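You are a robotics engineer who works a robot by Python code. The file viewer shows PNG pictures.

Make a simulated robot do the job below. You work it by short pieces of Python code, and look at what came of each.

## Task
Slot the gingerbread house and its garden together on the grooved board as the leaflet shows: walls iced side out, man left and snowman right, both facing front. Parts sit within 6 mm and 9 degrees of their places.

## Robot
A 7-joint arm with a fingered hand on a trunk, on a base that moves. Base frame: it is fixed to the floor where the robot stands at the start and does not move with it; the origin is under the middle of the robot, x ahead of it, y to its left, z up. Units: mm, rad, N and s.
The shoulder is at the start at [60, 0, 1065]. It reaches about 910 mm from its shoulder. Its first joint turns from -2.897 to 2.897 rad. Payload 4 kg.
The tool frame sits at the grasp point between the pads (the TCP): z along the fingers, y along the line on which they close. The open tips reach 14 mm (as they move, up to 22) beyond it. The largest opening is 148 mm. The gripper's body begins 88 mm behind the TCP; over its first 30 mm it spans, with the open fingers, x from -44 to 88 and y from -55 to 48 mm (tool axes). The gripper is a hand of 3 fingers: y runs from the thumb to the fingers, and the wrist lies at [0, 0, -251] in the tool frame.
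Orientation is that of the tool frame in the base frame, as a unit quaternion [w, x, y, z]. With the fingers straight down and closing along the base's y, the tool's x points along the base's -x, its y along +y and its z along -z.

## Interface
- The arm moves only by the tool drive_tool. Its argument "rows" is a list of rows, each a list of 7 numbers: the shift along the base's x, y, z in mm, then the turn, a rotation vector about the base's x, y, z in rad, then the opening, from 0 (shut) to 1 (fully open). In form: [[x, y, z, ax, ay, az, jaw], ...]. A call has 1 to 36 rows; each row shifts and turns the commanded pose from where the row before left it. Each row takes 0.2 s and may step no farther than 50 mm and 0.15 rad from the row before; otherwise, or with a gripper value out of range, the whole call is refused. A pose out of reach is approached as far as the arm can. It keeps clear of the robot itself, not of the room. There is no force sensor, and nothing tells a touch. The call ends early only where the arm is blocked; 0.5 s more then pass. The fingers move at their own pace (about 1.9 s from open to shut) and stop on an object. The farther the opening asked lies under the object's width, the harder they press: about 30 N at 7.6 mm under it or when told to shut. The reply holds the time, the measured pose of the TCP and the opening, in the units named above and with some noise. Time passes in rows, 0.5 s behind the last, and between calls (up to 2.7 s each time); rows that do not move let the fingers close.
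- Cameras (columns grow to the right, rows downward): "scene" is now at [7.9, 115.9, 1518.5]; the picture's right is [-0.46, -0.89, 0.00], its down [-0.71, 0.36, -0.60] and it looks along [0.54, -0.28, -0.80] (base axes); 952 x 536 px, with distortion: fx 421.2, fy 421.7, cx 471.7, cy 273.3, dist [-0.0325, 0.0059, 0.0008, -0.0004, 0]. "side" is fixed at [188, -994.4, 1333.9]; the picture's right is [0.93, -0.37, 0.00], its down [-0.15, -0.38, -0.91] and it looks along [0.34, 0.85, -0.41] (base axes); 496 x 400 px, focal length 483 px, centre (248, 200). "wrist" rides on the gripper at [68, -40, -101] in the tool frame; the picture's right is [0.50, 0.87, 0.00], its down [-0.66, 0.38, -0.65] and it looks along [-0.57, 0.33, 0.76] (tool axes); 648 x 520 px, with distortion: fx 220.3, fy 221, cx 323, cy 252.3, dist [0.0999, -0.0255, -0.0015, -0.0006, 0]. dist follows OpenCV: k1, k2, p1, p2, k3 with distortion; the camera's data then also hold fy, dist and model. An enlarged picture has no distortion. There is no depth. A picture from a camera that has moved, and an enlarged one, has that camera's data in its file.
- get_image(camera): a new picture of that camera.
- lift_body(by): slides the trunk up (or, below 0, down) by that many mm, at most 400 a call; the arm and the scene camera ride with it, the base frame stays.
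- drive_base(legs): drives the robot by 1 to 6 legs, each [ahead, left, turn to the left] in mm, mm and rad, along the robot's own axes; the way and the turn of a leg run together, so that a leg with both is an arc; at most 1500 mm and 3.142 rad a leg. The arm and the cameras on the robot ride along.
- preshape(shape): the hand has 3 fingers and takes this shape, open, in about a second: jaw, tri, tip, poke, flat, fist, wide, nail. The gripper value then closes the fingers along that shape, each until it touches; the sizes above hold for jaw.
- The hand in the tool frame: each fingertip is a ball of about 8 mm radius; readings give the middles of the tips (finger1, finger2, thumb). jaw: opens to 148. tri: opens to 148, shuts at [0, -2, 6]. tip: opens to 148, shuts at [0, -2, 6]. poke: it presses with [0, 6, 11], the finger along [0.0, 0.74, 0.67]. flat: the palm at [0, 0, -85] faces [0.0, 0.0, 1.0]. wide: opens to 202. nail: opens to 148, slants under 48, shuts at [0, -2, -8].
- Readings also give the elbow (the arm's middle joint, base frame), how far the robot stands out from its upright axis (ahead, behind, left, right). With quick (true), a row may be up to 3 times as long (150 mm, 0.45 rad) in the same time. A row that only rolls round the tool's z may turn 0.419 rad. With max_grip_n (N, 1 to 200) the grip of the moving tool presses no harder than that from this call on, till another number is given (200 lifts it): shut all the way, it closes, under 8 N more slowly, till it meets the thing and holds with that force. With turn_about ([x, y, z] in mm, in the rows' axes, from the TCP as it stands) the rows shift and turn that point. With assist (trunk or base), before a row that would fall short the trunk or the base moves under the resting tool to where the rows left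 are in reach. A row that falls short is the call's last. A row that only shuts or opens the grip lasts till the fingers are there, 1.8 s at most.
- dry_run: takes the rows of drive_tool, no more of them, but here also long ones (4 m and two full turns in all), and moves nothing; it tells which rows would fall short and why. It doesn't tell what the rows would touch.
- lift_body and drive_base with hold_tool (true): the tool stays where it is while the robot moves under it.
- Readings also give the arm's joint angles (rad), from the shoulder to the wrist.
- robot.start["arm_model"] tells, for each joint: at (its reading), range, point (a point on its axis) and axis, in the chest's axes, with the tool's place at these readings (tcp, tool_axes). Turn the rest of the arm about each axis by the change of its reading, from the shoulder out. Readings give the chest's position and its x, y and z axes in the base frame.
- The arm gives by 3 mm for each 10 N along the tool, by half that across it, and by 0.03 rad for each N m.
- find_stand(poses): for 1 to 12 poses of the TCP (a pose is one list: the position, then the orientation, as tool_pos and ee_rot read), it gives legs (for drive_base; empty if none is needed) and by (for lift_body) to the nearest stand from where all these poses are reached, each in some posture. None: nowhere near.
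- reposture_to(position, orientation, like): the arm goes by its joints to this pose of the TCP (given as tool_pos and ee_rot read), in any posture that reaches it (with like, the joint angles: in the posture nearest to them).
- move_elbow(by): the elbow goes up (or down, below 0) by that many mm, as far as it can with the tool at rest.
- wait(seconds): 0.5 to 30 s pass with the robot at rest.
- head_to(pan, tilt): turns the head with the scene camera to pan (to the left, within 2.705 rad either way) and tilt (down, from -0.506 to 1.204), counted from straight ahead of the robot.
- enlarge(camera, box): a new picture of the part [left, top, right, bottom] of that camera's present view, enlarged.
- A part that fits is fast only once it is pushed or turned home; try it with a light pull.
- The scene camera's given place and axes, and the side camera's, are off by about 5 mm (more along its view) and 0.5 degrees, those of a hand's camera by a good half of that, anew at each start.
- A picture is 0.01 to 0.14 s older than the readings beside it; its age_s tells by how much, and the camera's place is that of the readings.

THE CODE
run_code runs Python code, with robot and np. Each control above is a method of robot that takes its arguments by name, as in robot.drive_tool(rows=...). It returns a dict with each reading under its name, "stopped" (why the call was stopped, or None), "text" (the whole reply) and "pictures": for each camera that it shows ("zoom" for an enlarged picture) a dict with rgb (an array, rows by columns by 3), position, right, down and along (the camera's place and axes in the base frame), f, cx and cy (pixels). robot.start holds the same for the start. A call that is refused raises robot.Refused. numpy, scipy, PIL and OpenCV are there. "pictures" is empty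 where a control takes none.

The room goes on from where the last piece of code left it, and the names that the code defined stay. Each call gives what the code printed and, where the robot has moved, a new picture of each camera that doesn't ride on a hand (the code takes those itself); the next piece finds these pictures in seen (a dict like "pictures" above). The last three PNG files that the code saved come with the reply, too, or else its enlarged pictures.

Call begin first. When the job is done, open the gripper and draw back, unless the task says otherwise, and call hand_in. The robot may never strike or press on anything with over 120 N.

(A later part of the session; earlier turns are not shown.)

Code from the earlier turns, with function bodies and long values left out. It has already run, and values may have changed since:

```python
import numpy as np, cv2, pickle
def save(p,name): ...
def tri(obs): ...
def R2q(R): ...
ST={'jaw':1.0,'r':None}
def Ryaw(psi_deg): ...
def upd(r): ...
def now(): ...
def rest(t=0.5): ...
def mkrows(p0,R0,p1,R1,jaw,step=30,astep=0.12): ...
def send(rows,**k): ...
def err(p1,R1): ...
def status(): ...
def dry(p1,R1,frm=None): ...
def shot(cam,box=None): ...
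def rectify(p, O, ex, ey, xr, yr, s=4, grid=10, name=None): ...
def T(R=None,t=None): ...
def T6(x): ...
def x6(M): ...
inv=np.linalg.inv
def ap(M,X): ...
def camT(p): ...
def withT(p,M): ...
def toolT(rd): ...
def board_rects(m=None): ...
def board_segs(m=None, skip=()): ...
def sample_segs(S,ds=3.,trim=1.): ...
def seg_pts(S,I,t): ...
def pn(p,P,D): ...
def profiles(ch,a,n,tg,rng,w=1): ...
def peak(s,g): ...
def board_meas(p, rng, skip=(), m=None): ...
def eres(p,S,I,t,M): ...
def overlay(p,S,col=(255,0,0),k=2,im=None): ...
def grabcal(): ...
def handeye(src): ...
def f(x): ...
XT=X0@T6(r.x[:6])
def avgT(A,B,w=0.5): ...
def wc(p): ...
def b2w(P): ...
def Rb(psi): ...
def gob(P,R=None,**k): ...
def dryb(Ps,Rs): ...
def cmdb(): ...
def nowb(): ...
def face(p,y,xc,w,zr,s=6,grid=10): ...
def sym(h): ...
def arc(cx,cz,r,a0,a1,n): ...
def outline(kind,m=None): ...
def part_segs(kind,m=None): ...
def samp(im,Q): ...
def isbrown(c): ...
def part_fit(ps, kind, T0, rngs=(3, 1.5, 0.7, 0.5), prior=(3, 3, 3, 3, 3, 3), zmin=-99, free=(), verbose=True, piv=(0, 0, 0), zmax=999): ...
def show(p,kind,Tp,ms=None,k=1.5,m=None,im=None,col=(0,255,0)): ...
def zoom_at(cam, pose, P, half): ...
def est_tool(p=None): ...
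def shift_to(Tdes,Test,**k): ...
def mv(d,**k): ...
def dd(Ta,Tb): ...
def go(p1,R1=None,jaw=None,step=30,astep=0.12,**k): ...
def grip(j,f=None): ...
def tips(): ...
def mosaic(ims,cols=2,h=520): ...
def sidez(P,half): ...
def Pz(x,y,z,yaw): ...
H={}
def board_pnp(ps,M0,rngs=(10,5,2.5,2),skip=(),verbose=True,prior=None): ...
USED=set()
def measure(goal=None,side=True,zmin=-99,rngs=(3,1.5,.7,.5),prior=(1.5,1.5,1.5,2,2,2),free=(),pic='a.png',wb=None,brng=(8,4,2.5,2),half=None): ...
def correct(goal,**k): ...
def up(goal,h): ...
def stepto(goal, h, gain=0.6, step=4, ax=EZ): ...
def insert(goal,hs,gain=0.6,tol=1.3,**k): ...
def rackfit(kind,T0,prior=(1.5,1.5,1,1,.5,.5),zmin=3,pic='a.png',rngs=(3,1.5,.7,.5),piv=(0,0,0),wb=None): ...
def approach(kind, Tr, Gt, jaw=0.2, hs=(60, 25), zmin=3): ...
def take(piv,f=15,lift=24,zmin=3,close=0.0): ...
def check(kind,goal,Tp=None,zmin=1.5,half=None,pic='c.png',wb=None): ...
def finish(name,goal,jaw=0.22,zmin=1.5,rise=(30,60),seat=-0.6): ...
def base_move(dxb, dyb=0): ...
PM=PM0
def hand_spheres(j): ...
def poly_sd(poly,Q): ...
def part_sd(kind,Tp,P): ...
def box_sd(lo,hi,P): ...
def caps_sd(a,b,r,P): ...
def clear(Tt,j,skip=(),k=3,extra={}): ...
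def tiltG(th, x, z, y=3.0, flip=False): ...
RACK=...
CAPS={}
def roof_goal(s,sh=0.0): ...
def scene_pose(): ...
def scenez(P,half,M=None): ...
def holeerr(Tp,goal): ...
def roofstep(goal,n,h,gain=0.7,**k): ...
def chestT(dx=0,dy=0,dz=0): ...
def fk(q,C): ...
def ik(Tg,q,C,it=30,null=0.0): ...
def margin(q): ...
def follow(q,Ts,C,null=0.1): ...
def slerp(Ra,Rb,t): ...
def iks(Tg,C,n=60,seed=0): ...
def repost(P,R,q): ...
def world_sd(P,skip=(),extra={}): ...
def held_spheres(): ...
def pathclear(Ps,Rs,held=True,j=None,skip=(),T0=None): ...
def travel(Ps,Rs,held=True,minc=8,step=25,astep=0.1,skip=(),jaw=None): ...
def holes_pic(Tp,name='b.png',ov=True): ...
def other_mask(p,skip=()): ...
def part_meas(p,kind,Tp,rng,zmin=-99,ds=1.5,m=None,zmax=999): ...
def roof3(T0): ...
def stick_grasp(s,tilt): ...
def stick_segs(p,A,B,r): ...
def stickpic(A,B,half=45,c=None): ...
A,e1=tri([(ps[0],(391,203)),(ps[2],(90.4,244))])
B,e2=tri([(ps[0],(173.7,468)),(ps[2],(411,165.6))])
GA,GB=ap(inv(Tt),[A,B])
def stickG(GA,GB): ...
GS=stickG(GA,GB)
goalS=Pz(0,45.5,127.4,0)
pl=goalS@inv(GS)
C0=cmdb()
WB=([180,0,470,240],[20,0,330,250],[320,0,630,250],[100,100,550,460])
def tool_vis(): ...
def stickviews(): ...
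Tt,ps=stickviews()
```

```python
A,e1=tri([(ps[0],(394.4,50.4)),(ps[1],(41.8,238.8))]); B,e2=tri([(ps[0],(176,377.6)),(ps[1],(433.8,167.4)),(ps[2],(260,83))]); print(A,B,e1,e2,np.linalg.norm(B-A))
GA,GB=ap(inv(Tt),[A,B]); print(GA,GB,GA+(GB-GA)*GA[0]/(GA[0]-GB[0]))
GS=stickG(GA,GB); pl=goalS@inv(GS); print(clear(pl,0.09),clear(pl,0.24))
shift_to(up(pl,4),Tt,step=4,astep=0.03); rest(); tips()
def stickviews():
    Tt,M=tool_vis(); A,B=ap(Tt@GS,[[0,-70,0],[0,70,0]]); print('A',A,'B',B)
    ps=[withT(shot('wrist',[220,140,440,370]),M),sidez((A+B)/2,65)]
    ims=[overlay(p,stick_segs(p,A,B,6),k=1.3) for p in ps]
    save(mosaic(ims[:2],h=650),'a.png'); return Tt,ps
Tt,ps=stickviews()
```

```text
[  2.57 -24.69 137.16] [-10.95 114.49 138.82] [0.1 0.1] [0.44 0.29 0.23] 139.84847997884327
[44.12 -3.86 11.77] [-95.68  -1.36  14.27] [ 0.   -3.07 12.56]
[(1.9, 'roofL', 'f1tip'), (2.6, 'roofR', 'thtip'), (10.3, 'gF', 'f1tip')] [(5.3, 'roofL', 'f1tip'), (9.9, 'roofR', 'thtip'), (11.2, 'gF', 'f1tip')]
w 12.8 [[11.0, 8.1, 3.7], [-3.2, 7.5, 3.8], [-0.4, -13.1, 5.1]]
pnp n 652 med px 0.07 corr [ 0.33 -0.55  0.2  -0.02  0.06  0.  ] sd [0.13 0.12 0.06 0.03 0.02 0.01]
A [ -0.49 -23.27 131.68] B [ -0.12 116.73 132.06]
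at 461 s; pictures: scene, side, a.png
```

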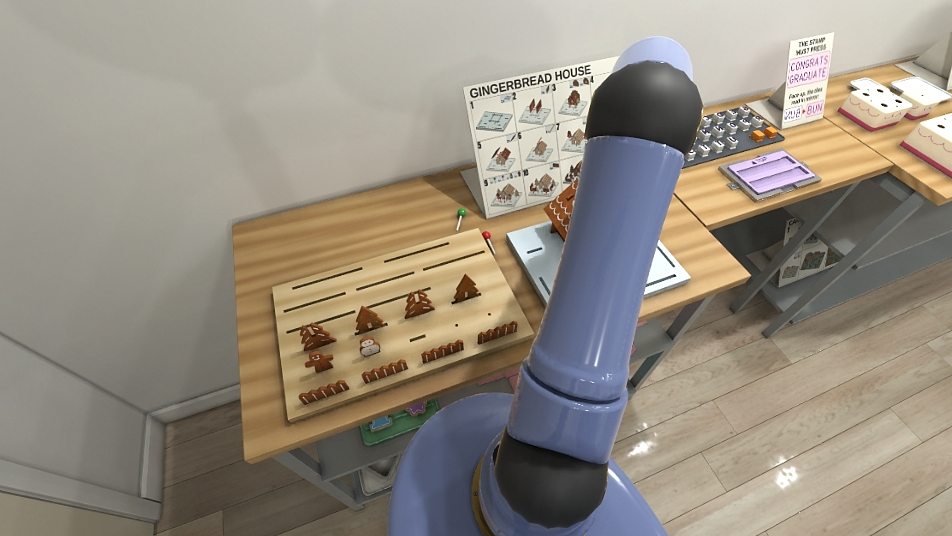

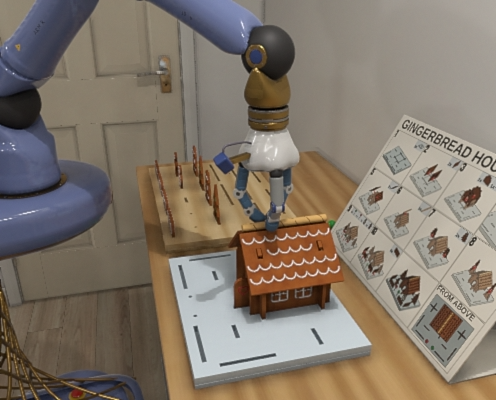

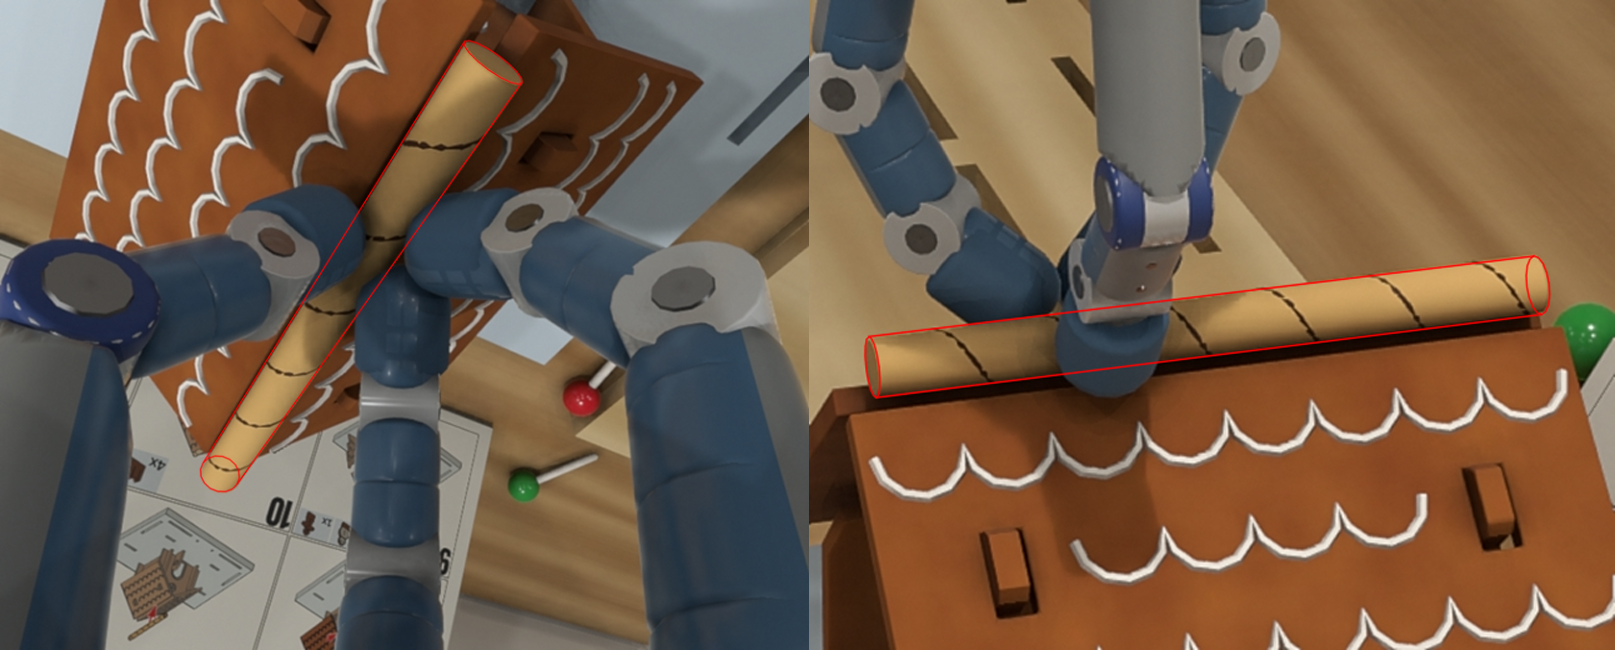

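```python
mv([0.2,-1.3,-4.3],step=1.5); rest(); Tt,ps=stickviews(); tips()
z=ap(Tt@GS,[0,0,0])[2]
if z>128.2: mv([0,0,127.4-z]); rest(); Tt,ps=stickviews()
grip(0.26); rest(); Tt,ps=stickviews(); tips()
```

```text
pnp n 642 med px 0.07 corr [-0.13 -0.02 -0.1  -0.04  0.07 -0.02] sd [0.12 0.12 0.06 0.03 0.02 0.01]
A [ -1.45 -23.62 128.93] B [ -1.13 116.38 129.3 ]
w 12.1 [[12.5, 7.5, 4.1], [-3.9, 6.4, 5.3], [-0.4, -13.1, 5.1]]
pnp n 636 med px 0.07 corr [-0.63 -1.48  0.09 -0.    0.01 -0.01] sd [0.12 0.12 0.06 0.03 0.02 0.01]
A [ -0.96 -23.61 127.81] B [ -0.61 116.38 128.29]
pnp n 625 med px 0.06 corr [-0.34  0.09  1.19  0.    0.04 -0.02] sd [0.13 0.12 0.06 0.03 0.02 0.01]
A [ -1.45 -23.52 126.67] B [ -1.09 116.48 127.06]
w 39.9 [[24.0, 14.5, 5.8], [-23.9, 13.7, 5.7], [-0.2, -27.6, 6.2]]
at 465 s; pictures: scene, side, a.png
```

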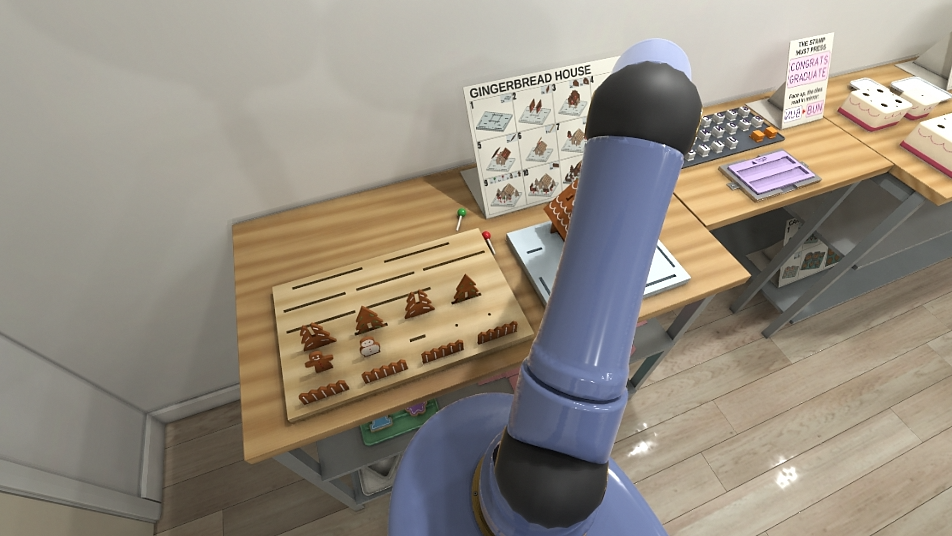

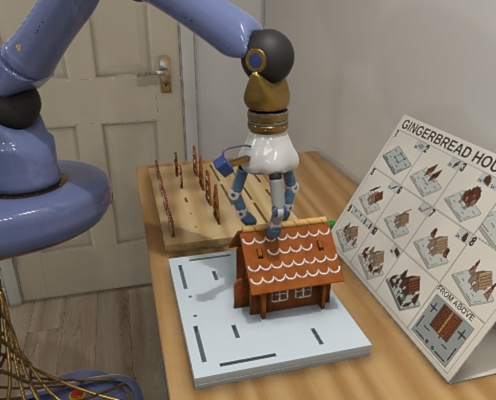

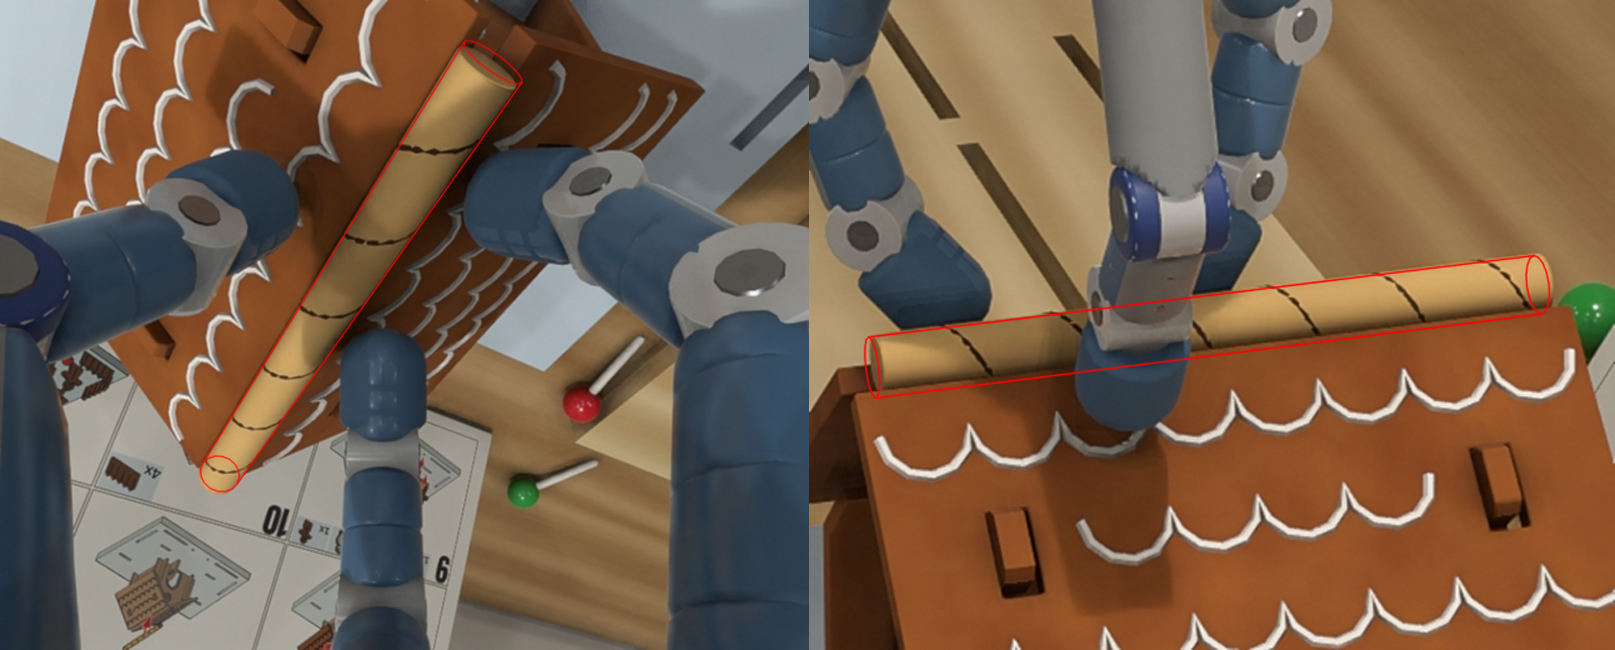

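```python
mv([0,0,25],step=6); mv([0,0,40]); H.pop('spheres'); CAPS['ridge']=[([0,-23,127],[0,117,127],6)]
travel([[-250,10,200]],[Ryaw(120)],held=False,jaw=0.2)
base_move(0,-40); base_move(150); print(chestT()[:3,3])
RB=([180,60,470,300],[250,130,400,280],[200,0,450,200]); WB=([180,60,470,300],[250,130,400,280],[200,0,450,200],[20,0,330,250],[320,0,630,250],[100,100,550,460])
GtA=tiltG(0,0,59)
for g in(Pz(122,60,0,0),Pz(-122,60,0,0)): print(clear(g@GtA,0.2))
des=RACK['A2'][1]@GtA; print(clear(des,0.2,skip=['A2']))
travel([des[:3,3]+[0,0,90]],[des[:3,:3]],held=False)
approach('treeA',RACK['A2'][1],GtA,hs=(60,36))
```

```text
path [(56.0, 'ridge', 'thtip', 0.1)] every row is in reach
base [46.1, 39.0, -0.011] -> [11.6, 47.5, -0.007] tool moved [ -0.91 -39.02  -0.2 ] None
base [11.6, 47.5, -0.007] -> [-7.8, -101.7, -0.011] tool moved [145.33   0.95   0.  ] None
[-208.23 -493.36  274.95]
[(11.3, 'roofR', 'f1tip'), (22.4, 'gB', 'f1mid'), (29.1, 'wallR', 'f1mid')]
[(11.3, 'roofL', 'f2tip'), (23.0, 'gB', 'f2mid'), (28.9, 'wallL', 'f2mid')]
[(50.7, 'rack', 'f1tip'), (52.3, 'B1', 'f1tip'), (52.3, 'B2', 'f2tip')]
  path [(64.6, 'A2', 'f1tip', 1.0)] every row is in reach
  rackfit n [114, 116, 57] part [ 1.04  0.89 -0.57  0.24 -0.45 -0.24]
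  above [-2.12 -1.21 35.77 -0.06 -0.17 -0.12]
  rackfit n [114, 116, 26] part [ 0.1   0.67 -0.55  0.21 -0.22 -0.19]
  at [ 1.01 -0.13  0.06 -0.03 -0.14 -0.11]
  rackfit n [111, 112, 26] part [ 0.76  1.06 -0.55  0.28 -0.32 -0.15]
  at [ 1.03  0.02 -0.37  0.18  0.28 -0.08]
at 486 s; pictures: scene, side, a.png
```

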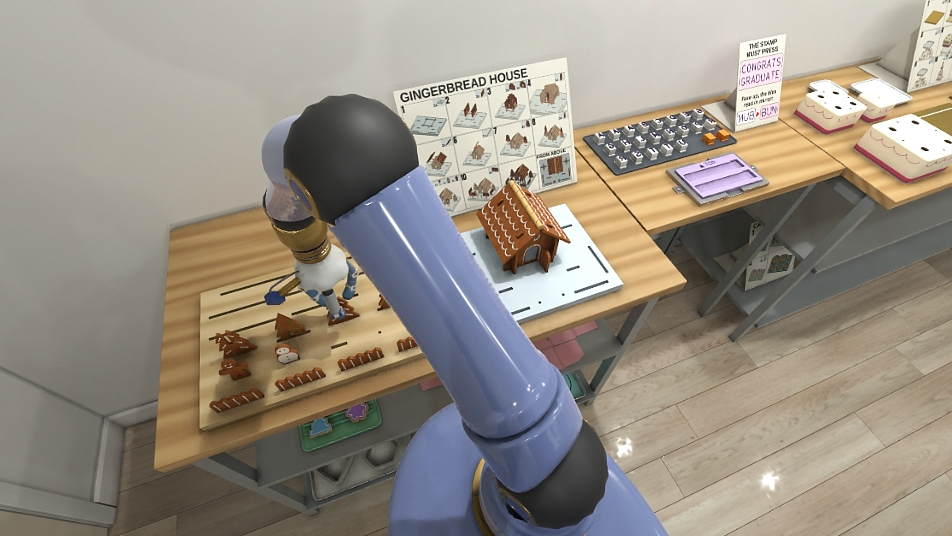

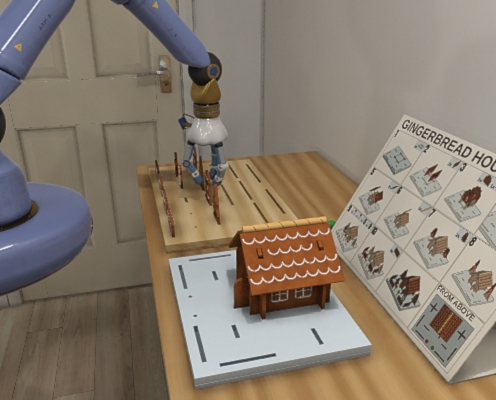

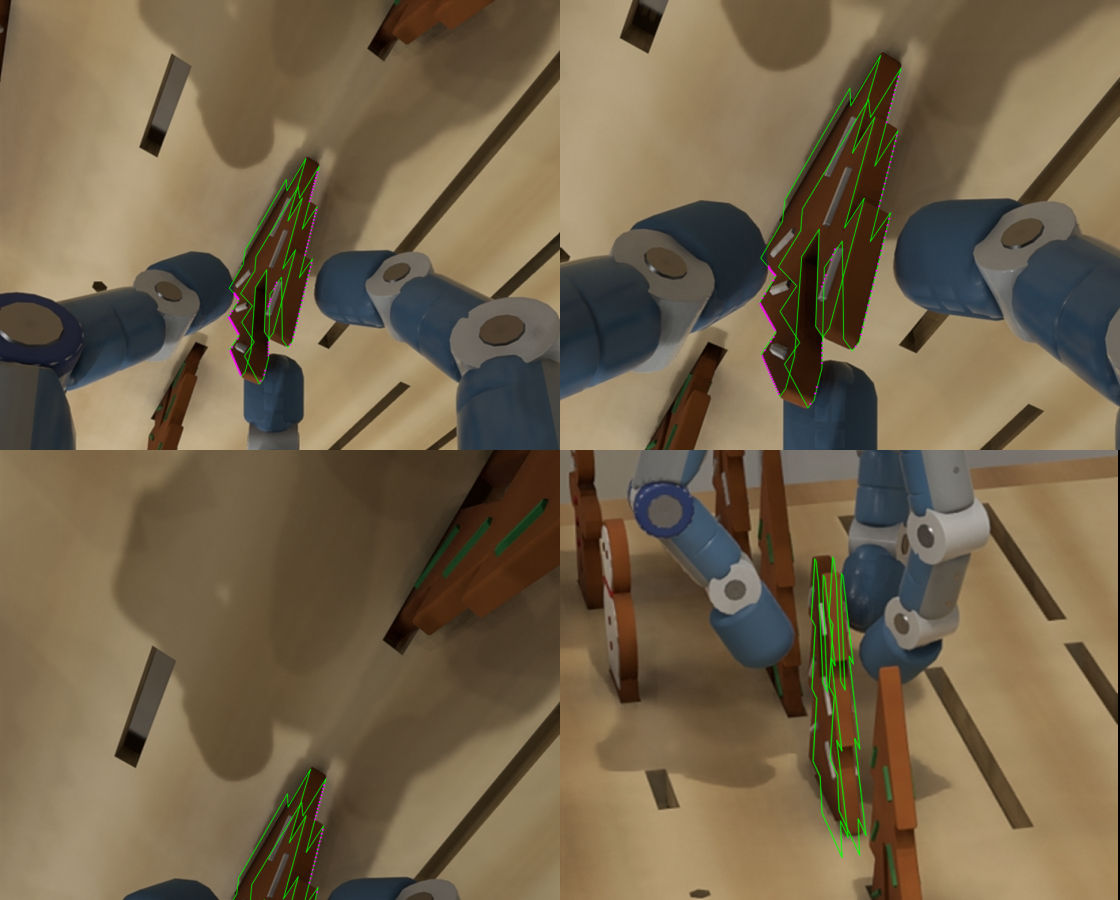

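```python
lib19=r'''
def carry_to(goal,via,h0=38,hz=60,**k):
    pl=up(goal,h0)@inv(H['G']); C0=cmdb()
    Ps=[np.array([C0[0,3],C0[1,3],via[0][2]])]+[np.array(v[:3],float) for v in via]+[pl[:3,3]+[0,0,hz],pl[:3,3]]
    Rs=[C0[:3,:3]]+[Ryaw(v[3]) if len(v)>3 else pl[:3,:3] for v in via]+[pl[:3,:3]]*2
    travel(Ps,Rs,**k)
def lineup(goal,hs=(22,17,14.5),pic='b.png',first={},**k):
    measure(goal,pic=None,brng=(12,6,3,2),**first)
    for i,h in enumerate(hs):
        stepto(goal,h,gain=1 if i==0 else 0.7,step=6); measure(goal,pic=pic if i==len(hs)-1 else None,**k)
    for i in range(3):
        e=dd(H['Tp'],goal)
        if abs(e[:2]).max()<0.8 and abs(e[3:]).max()<0.9: break
        stepto(goal,hs[-1],gain=0.6); measure(goal,pic=pic,**k)
'''
open('lib19.py','w').write(lib19); exec(lib19)
mv([-0.8,0,0]); take((0,0,59),f=12); print('G vs plan',x6(H['G']@GtA)); del RACK['A2']
goal=Pz(122,60,0,0)
carry_to(goal,[(-250,-10,200),(-100,-40,235),(122,30,235)])
ST['mask']=()
lineup(goal,first=dict(free=('w0','w1','w2','z1','z2','h','tw','d')))
```

```text
w 7.8 [[6.1, 4.9, 4.4], [-7.4, 5.5, 4.1], [-0.2, -11.5, 4.5]]
  rackfit n [65, 66, 26] part [0.88 0.3  1.47 0.85 0.8  0.5 ]
w 7.6 [[7.1, 3.5, 3.9], [-7.4, 5.5, 4.1], [0.1, -11.1, 6.2]]
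  rackfit n [101, 105, 64] part [-0.92  1.61  0.72  2.14  0.37  0.69]
G vs plan [ 0.13 -1.81 -2.62 -3.09  0.58 -1.13]
  path [(39.8, 'rack', 'HELD', 0.12), (43.1, 'B2', 'HELD', 0.54), (72.1, 'B2', 'HELD', 0.08), (27.8, 'ridge', 'HELD', 0.53), (38.6, 'roofR', 'HELD', 1.0), (14.9, 'roofR', 'HELD', 0.6)] every row is in reach
  board n 590 vs arm [0.02 0.5  0.28]treeA n [101, 105, 57, 32, 55, 105, 58] med 0.03 pose [123.28  60.69  38.72  -0.46  -0.67   0.42] d [ 0.28 -0.02  0.46 -0.43 -0.82  0.18] sd [0.37 0.15 0.31 0.13 0.35 0.08] {'w0': 31.19, 'w1': 26.37, 'w2': 20.81, 'z1': 27.65, 'z2': 53.14, 'h': 77.38, 'tw': 17.48, 'd': 11.93}
  n [101, 105, 57, 32, 55, 105, 58] in-hand change [ 1.12 -0.47  0.47 -0.43 -0.82  0.18]
  part-goal [ 1.28  0.69 38.72 -0.46 -0.67  0.42]
  board n 511 vs arm [-0.67  0.4   0.56]  n [90, 92, 46, 23, 49, 100, 80] in-hand change [-0.04  0.05 -0.12  0.1  -0.13  0.03]
  part-goal [-1.56  1.06 22.4  -0.1  -0.02  0.09]
  board n 434 vs arm [-0.74 -0.42 -0.15]  n [89, 84, 44, 19, 48, 87, 93] in-hand change [ 0.02  0.02 -0.06 -0.02  0.08 -0.  ]
  part-goal [ 0.37  0.49 17.05 -0.12  0.05  0.08]
  board n 415 vs arm [-0.25 -0.34  0.21]  n [96, 87, 47, 26, 51, 96, 96] in-hand change [-0.06 -0.02  0.01 -0.02  0.06 -0.  ]
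  part-goal [ 0.52  1.11 14.88  0.31 -0.06  0.08]
  board n 423 vs arm [-1.11  1.19 -0.15]  n [104, 103, 60, 35, 55, 108, 81] in-hand change [-0.14 -0.05 -0.3  -0.16  0.46 -0.05]
  part-goal [ 0.82 -0.78 14.33 -0.32  0.57  0.03]
  board n 418 vs arm [-0.48 -0.72  0.86]  n [97, 86, 47, 24, 50, 87, 94] in-hand change [ 0.18  0.06  0.3   0.18 -0.49  0.03]
  part-goal [-0.4   0.9  14.85  0.15 -0.55  0.06]
  board n 414 vs arm [-0.98 -0.11  0.35]  n [94, 84, 47, 25, 53, 87, 94] in-hand change [ 0.02  0.   -0.01 -0.   -0.   -0.01]
  part-goal [ 0.04  0.85 14.49  0.33 -0.09  0.05]
at 511 s; pictures: scene, side, a.png, b.png
```

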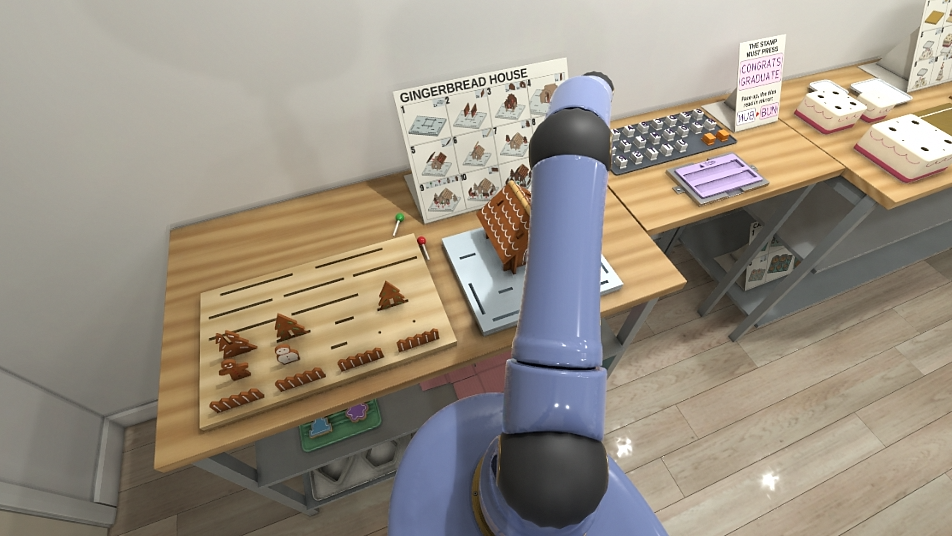

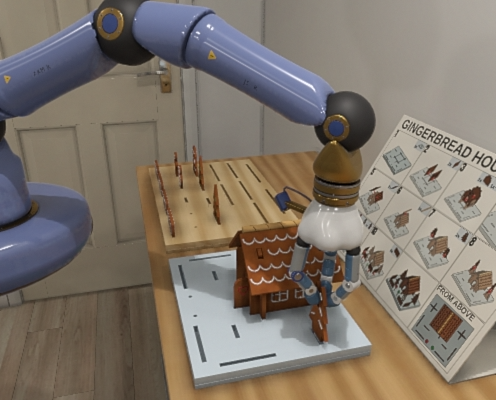

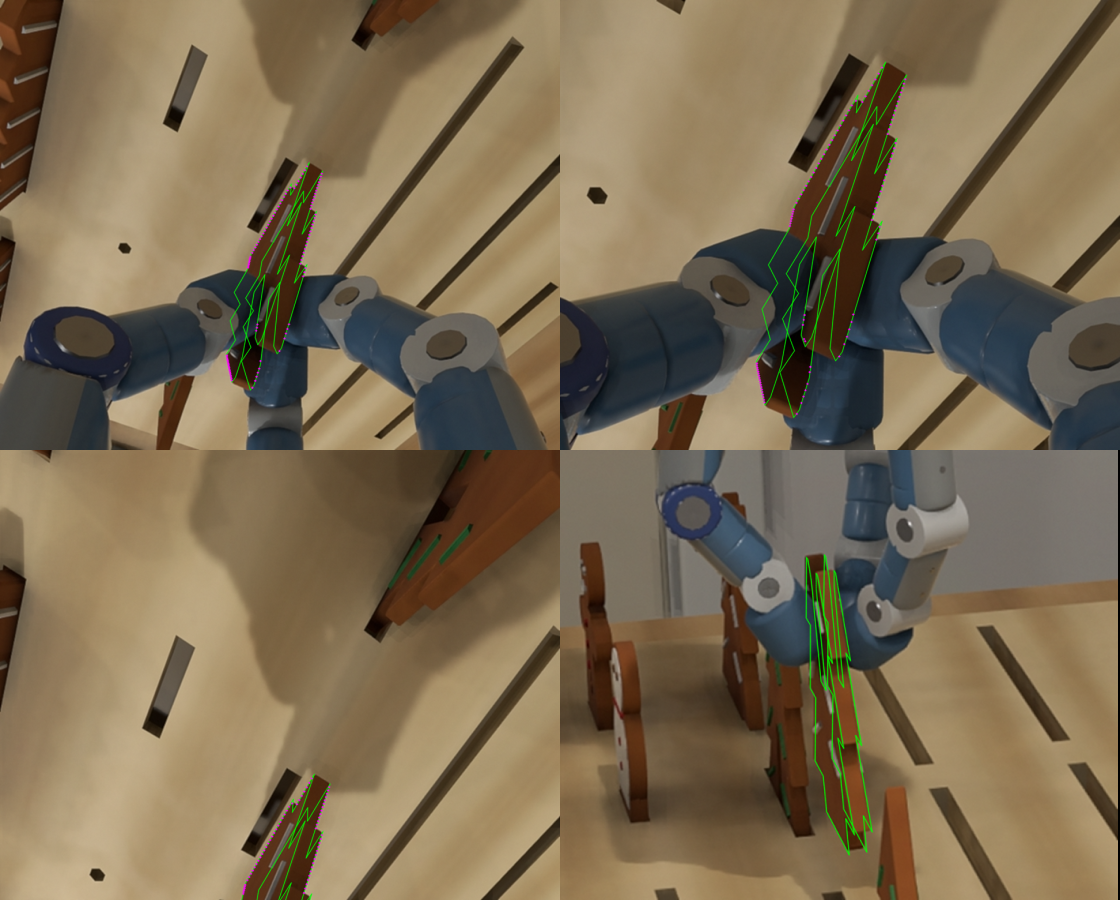

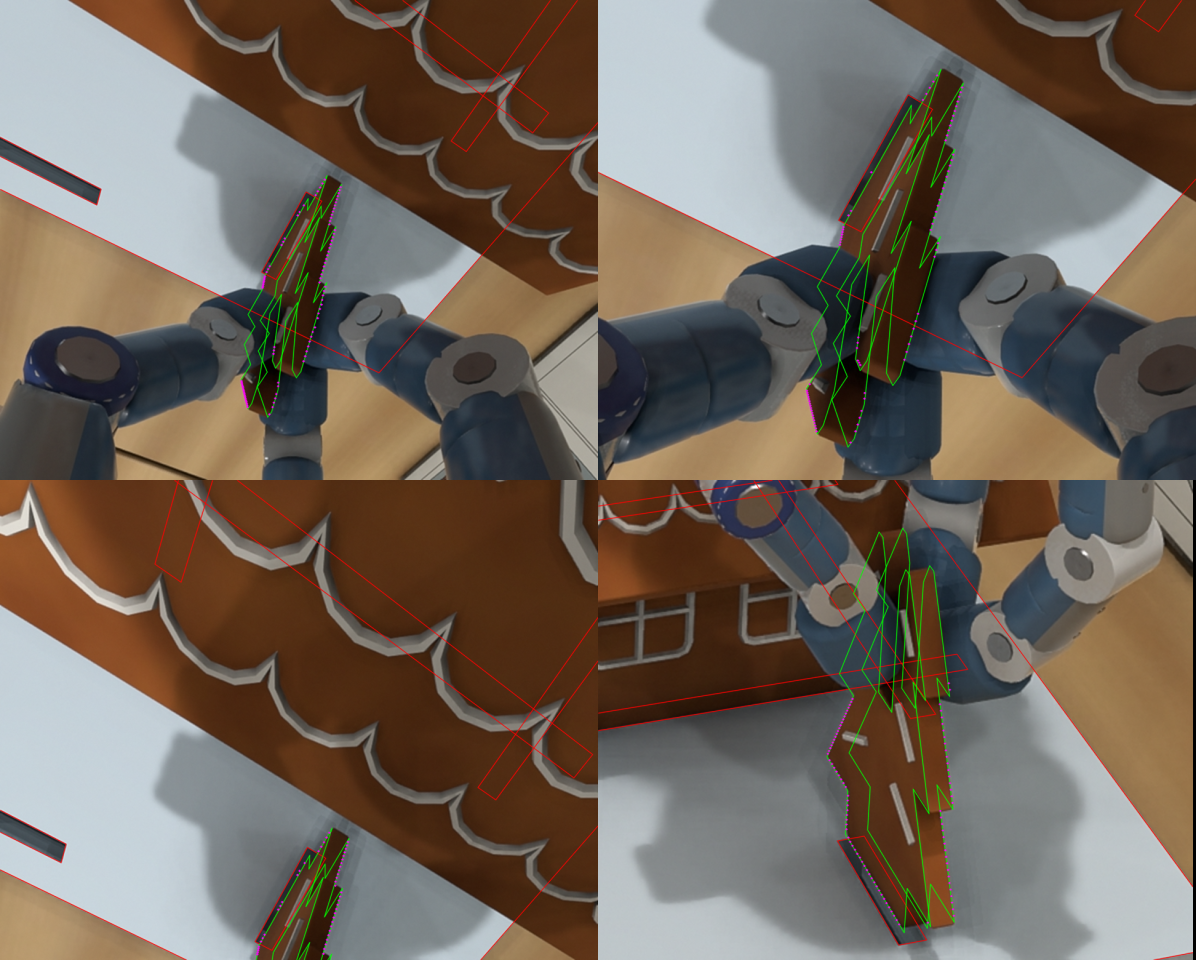

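```python
PM['treeA'].update(tw=17.7)
if insert(goal,(10.5,6,1.5),pic='a.png'): finish('treeR',goal,jaw=0.2,rise=(36,50))
```

```text
board n 386 vs arm [-0.06 -0.13 -0.05]  n [81, 82, 37, 10, 52, 85, 75] in-hand change [ 0.05  0.03 -0.02  0.01 -0.    0.02]
  part-goal [-0.16  0.38  9.57 -0.12  0.13  0.08]
  board n 374 vs arm [-0.69  0.08  0.26]  n [81, 81, 35, 8, 51, 83, 77] in-hand change [-0.03 -0.03 -0.04 -0.06  0.1   0.03]
  part-goal [ 0.27 -0.28  5.7  -0.14  0.27  0.12]
  board n 370 vs arm [ 0.34 -0.05  0.31]  n [78, 76, 36, 5, 52, 80, 75] in-hand change [-0.    0.18 -0.03  0.17  0.02  0.08]
  part-goal [ 0.22 -0.24  2.43  0.5   0.14 -0.29]
  board n 379 vs arm [ 0.15 -0.67  0.89]  n [70, 68, 27, 6, 44, 72, 62] in-hand change [-0.36 -0.02  0.07  0.    0.42 -0.29]
  part-goal [ 0.49 -0.17  0.24 -0.16  0.27 -0.08]
  board n 377 vs arm [ 0.12 -0.72  0.91]  n [117, 118, 27, 46, 46, 111, 61] in-hand change [ 0.21 -0.05  0.59  0.47 -0.61 -0.18]
  part-goal [ 0.77 -0.17  0.5   0.31 -0.34 -0.26]
  FINAL treeA [ 0.78 -0.22  1.    0.09 -0.27 -0.54] n [87, 83, 87, 46, 50, 88, 71]
at 520 s; pictures: scene, side, a.png, c.png
```

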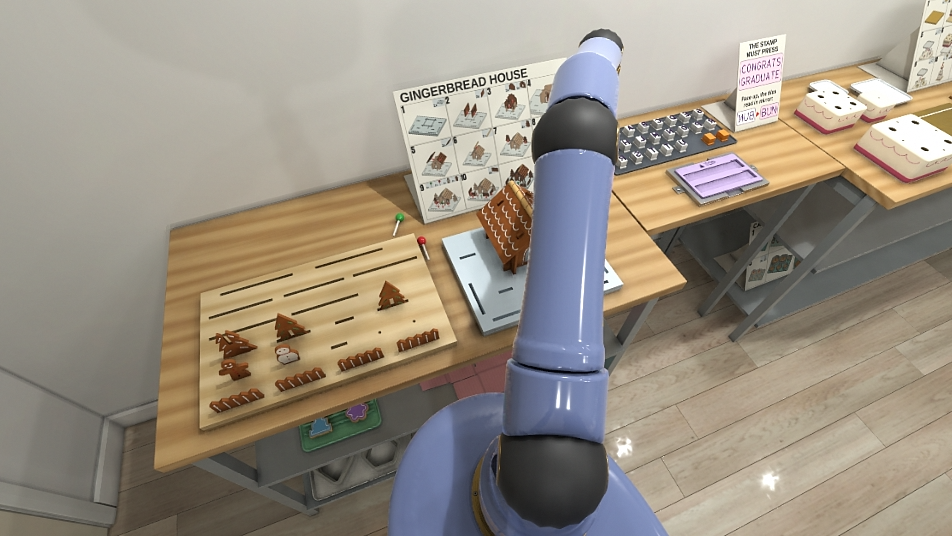

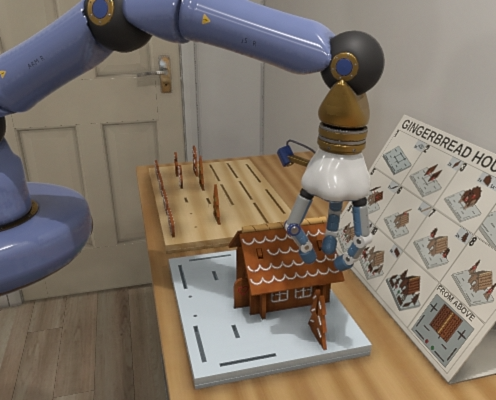

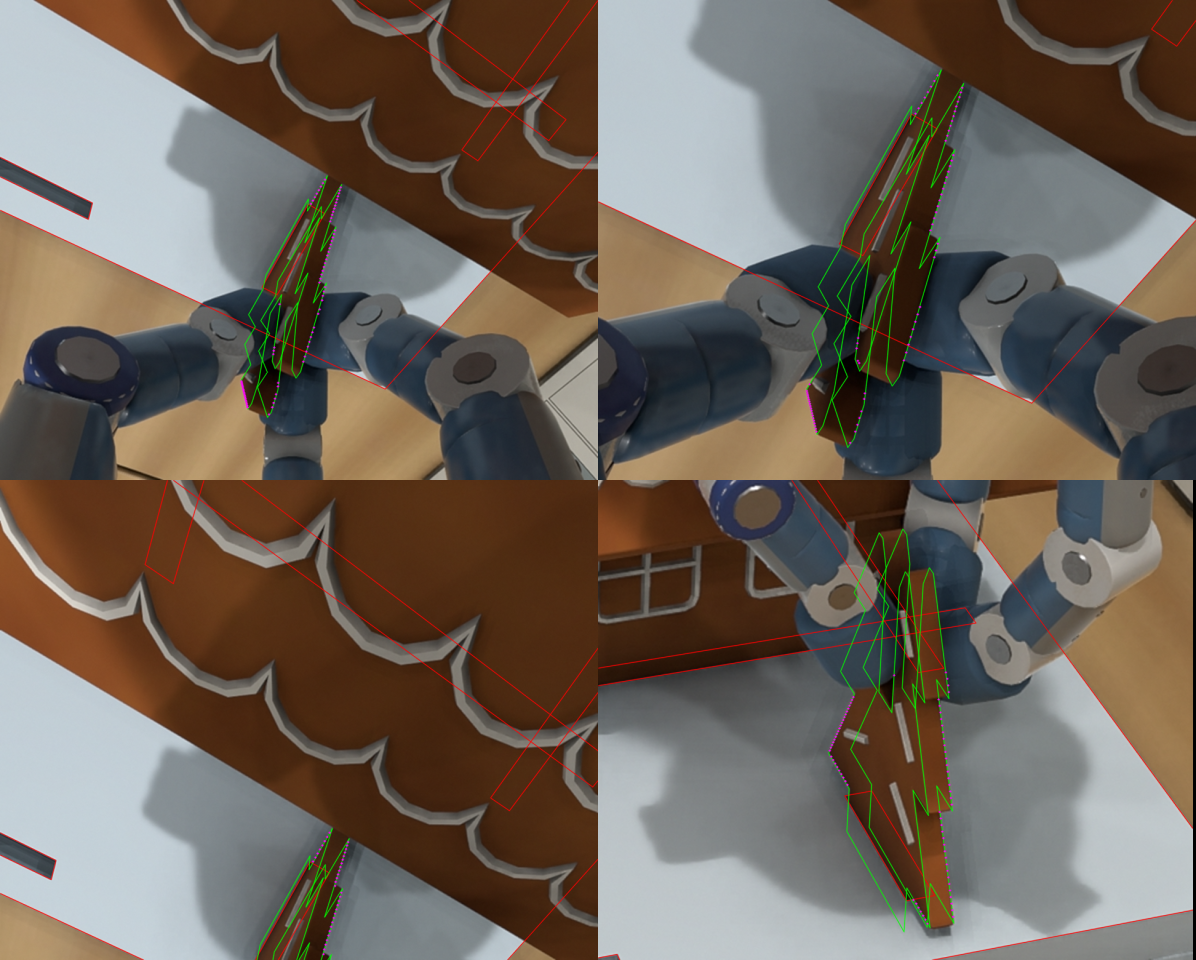

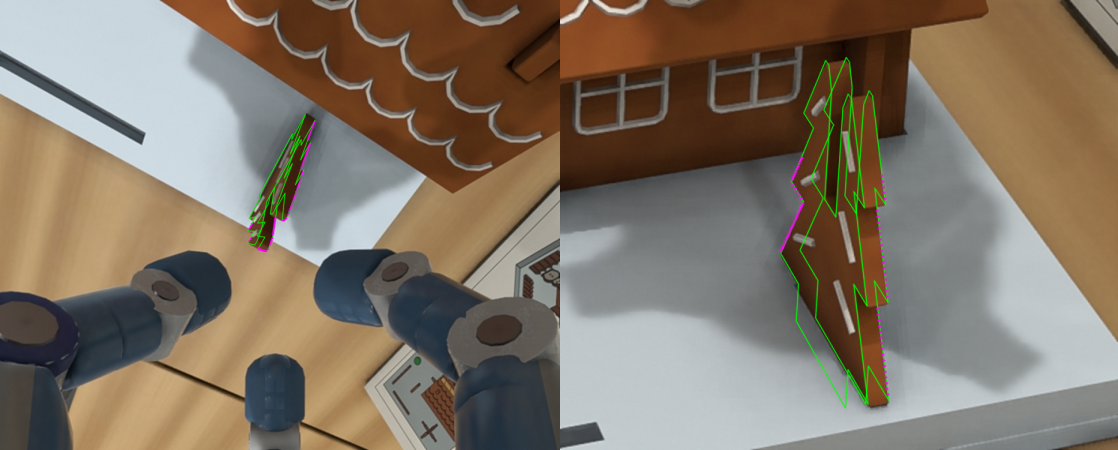

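```python
ST['mask']=None
des=RACK['A1'][1]@GtA; print(clear(des,0.2,skip=['A1']))
travel([[100,20,200],[-200,-10,200],des[:3,3]+[0,0,90]],[Ryaw(90)]*3,held=False,jaw=0.2,step=35)
approach('treeA',RACK['A1'][1],GtA,hs=(60,36))
e=dd(H['Tt'],H['Tp']@GtA); assert abs(e[:3]).max()<1.8
take((0,0,59),f=12); g=x6(H['G']@GtA); print('G vs plan',g); del RACK['A1']; assert abs(g).max()<6
goal=Pz(-122,60,0,0)
carry_to(goal,[(-600,40,180),(-200,60,180)],hz=40)
ST['mask']=()
lineup(goal)
```

```text
[(11.3, 'man', 'thtip'), (50.7, 'rack', 'f1tip'), (52.3, 'B1', 'f2tip')]
  path [(63.8, 'treeR', 'f2tip', 0.2), (52.7, 'ridge', 'f2tip', 0.4), (64.6, 'A1', 'f1tip', 1.0)] every row is in reach
  rackfit n [98, 98, 40] part [ 0.66  0.33 -0.52  0.2  -0.38 -0.14]
  above [-1.77  0.16 35.25 -0.1   0.21 -0.03]
  rackfit n [116, 117, 27] part [ 0.4   0.89 -0.75  0.32 -0.25 -0.14]
  at [ 0.97  0.43  0.72  0.38 -0.01 -0.07]
  rackfit n [122, 122, 25] part [ 0.58  0.83 -0.43  0.18 -0.29 -0.18]
  at [ 0.23 -0.46  0.66 -0.38 -0.36 -0.05]
w 4.5 [[6.4, 4.1, 5.0], [-6.5, 5.0, 5.0], [0.2, -12.2, 5.9]]
  rackfit n [68, 70, 25] part [ 0.45 -0.22  0.46  1.2   0.71  0.83]
w 4.6 [[6.1, 3.6, 5.3], [-6.0, 5.3, 4.8], [0.1, -10.8, 6.7]]
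  rackfit n [106, 109, 67] part [-0.48  0.92  1.33  1.51 -0.5   0.92]
G vs plan [ 0.36 -2.12 -1.18 -3.27  0.29 -1.62]
  path [(41.8, 'rack', 'HELD', 0.17), (70.9, 'man', 'HELD', 0.33), (44.6, 'B1', 'HELD', 0.18), (24.1, 'roofL', 'HELD', 1.0), (15.0, 'roofL', 'HELD', 0.67)] every row is in reach
  board n 830 vs arm [-0.52 -0.61 -0.21]  n [73, 74, 63, 34, 48, 74, 51] in-hand change [ 0.6  -0.63  0.14 -1.11 -0.02  0.52]
  part-goal [ 1.6   2.67 39.82 -1.09  0.01  1.01]
  board n 742 vs arm [-0.73 -0.37 -0.32]  n [57, 57, 46, 18, 41, 55, 24] in-hand change [-0.01  0.   -0.44  0.   -0.14 -0.1 ]
  part-goal [-0.1   0.12 20.86 -0.19  0.07 -0.15]
  board n 691 vs arm [-1.01 -0.52 -0.49]  n [76, 52, 57, 35, 46, 78, 23] in-hand change [-1.59 -0.48 -0.13 -0.41  1.41  0.03]
  part-goal [-2.08 -1.22 17.47 -0.59  1.48 -0.12]
  board n 682 vs arm [-0.62  0.26  0.2 ]  n [53, 57, 43, 13, 41, 52, 19] in-hand change [ 1.55  0.47 -0.29  0.43 -1.55 -0.16]
  part-goal [ 1.48  0.37 13.56  0.4  -1.36 -0.28]
  board n 693 vs arm [ 0.2   0.15 -0.8 ]  n [53, 56, 43, 13, 42, 52, 19] in-hand change [ 0.02 -0.   -0.02 -0.   -0.01 -0.01]
  part-goal [ 0.88  0.32 14.08  0.1  -0.73 -0.3 ]
  board n 651 vs arm [-0.42  0.54  0.04]  n [72, 53, 52, 33, 47, 77, 16] in-hand change [-1.38 -0.42 -0.32 -0.33  1.12 -0.06]
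  part-goal [-0.71 -0.91 14.17 -0.04  0.85  0.15]
  board n 666 vs arm [-0.51  0.41  0.06]  n [64, 50, 44, 24, 42, 74, 16] in-hand change [-0.26 -0.06 -0.01 -0.05  0.22  0.05]
  part-goal [-0.87 -0.86 14.29 -0.28  0.59  0.17]
at 554 s; pictures: scene, side, a.png, b.png
```

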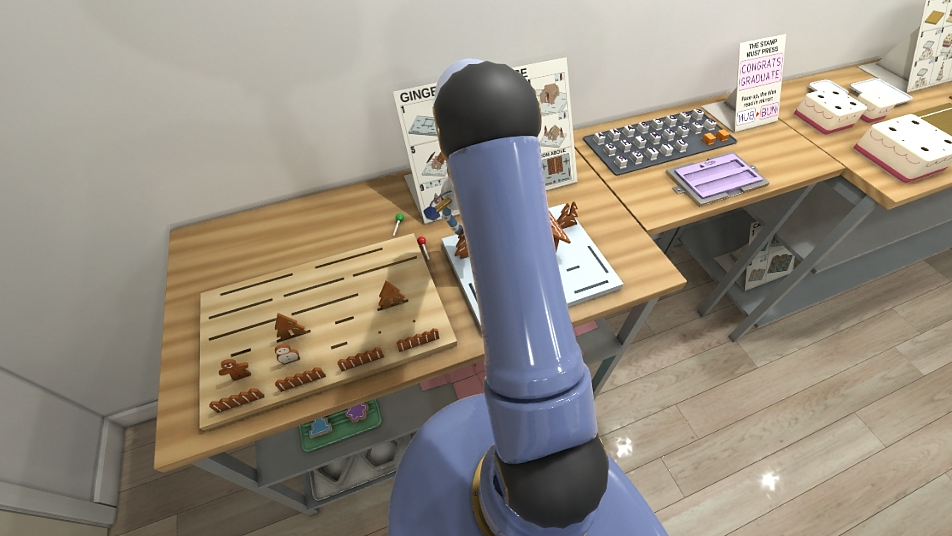

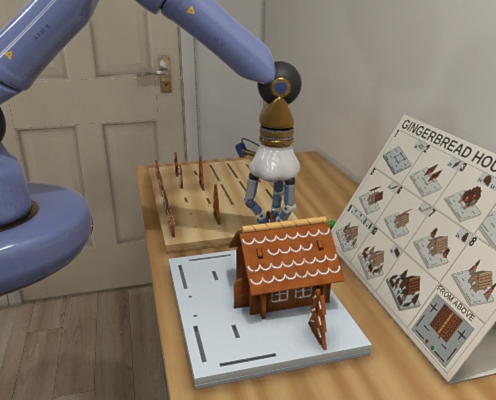

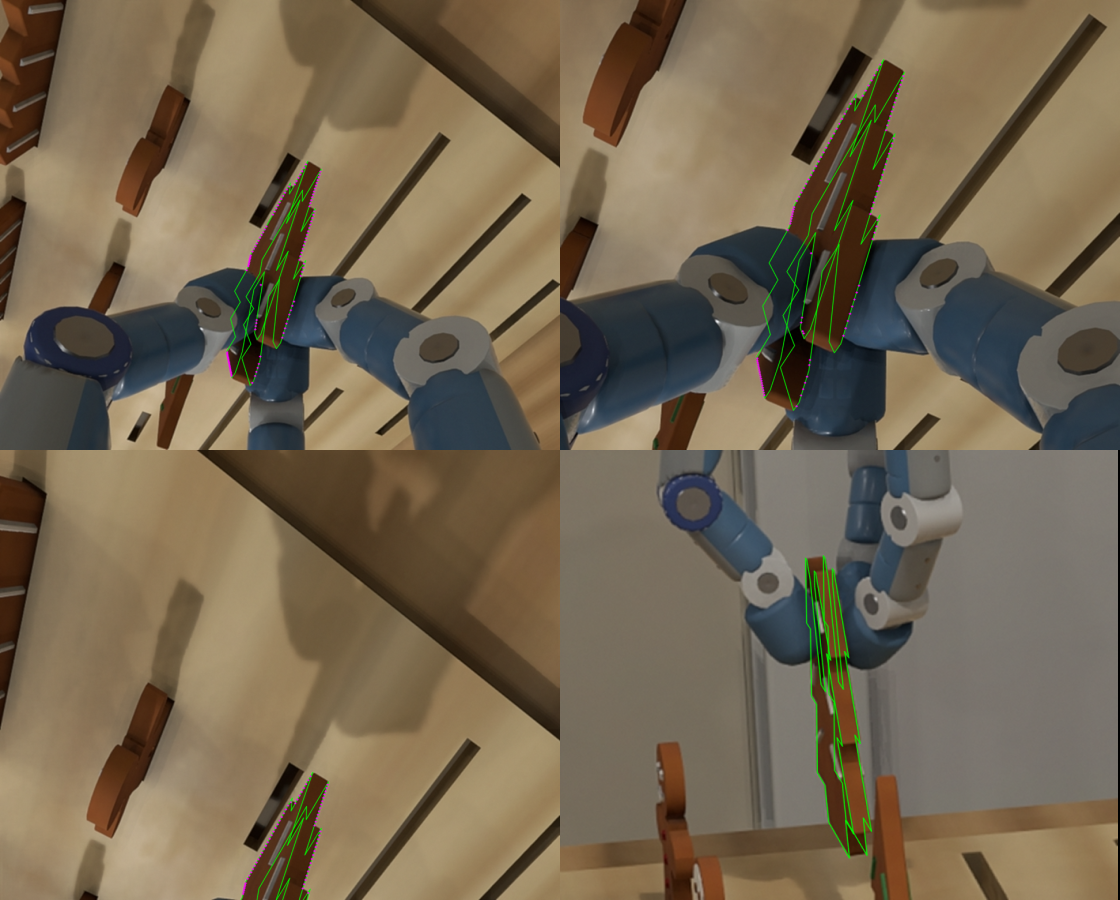

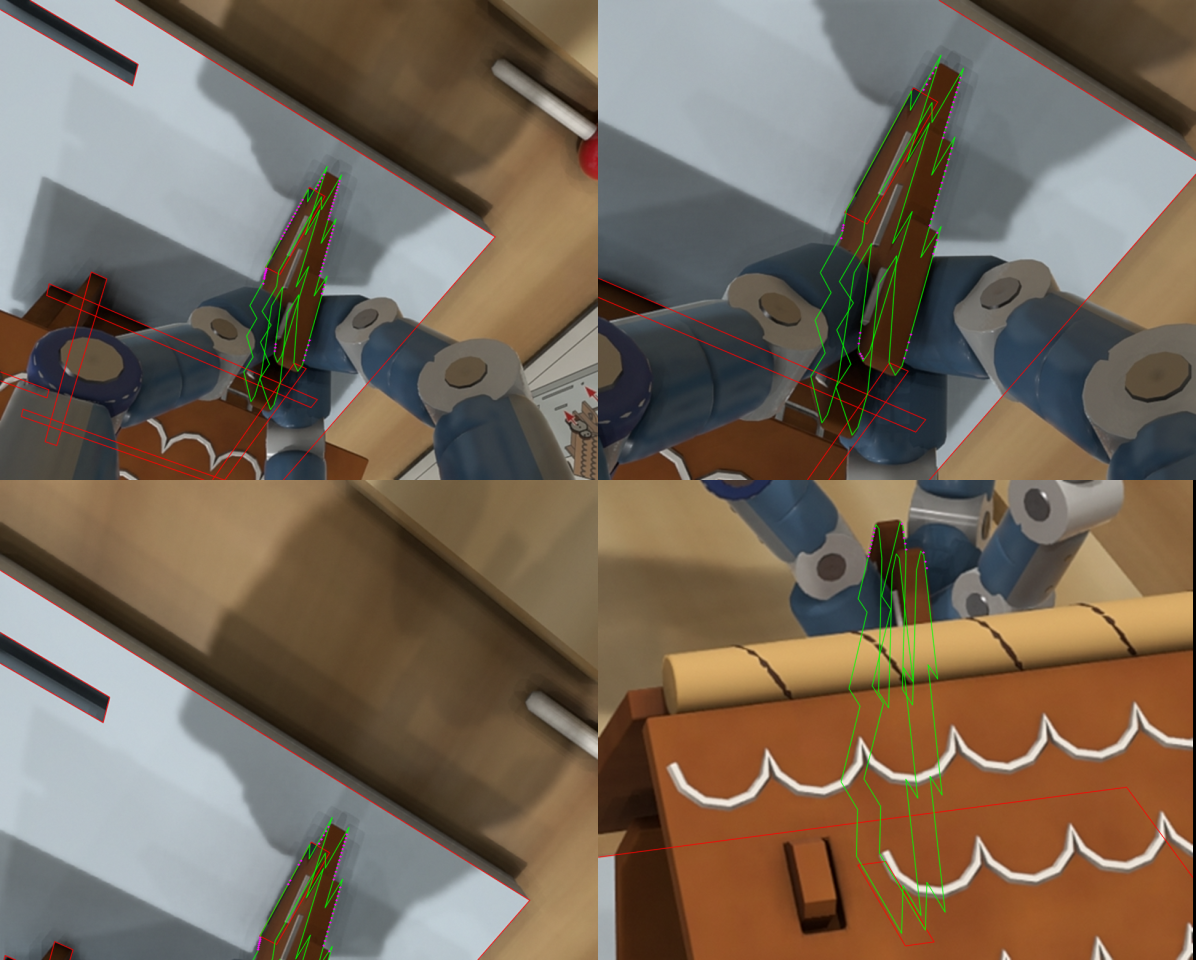

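```python
G1=H['G']@inv(T6([-1.64,-0.48,-0.33,-0.38,1.34,0])); H['G']=G1
Tp=measure(goal,side=False,rngs=(.6,.4,.4),prior=(.3,.3,.3,.4,.4,.4),pic=None)
sc=scenez([-122,60,40],55)
Tp2,m,ms=part_fit(H['ps']+[sc],'treeA',Tp,rngs=(1,.6,.4),prior=(1,1,1,1,1,1),piv=H['piv']); print(dd(Tp2,goal))
save(mosaic([show(sc,'treeA',Tp2,ms[-1],im=overlay(sc,board_segs(),k=1.5)),show(H['ps'][1],'treeA',Tp2,ms[1],im=overlay(H['ps'][1],board_segs(),k=1.5))],h=600),'a.png')
```

```text
board n 662 vs arm [-0.51  0.41  0.06]  n [65, 56, 46, 26, 44, 75] in-hand change [-0.28 -0.1  -0.09 -0.05  0.21 -0.04]
  part-goal [ 0.49 -0.48 14.55  0.05 -0.54  0.14]
  scene n 856 [ 3.3   1.28  1.77 -0.25 -0.15  0.37]
treeA n [59, 52, 39, 22, 45, 76, 70] med 0.02 pose [-121.47   59.48   15.6     0.08   -0.53    0.31] d [ 0.06 -0.07  1.05  0.03  0.01  0.17] sd [0.15 0.07 0.13 0.08 0.18 0.1 ] {}
[ 0.53 -0.52 15.6   0.08 -0.53  0.31]
at 554 s; pictures: a.png
```

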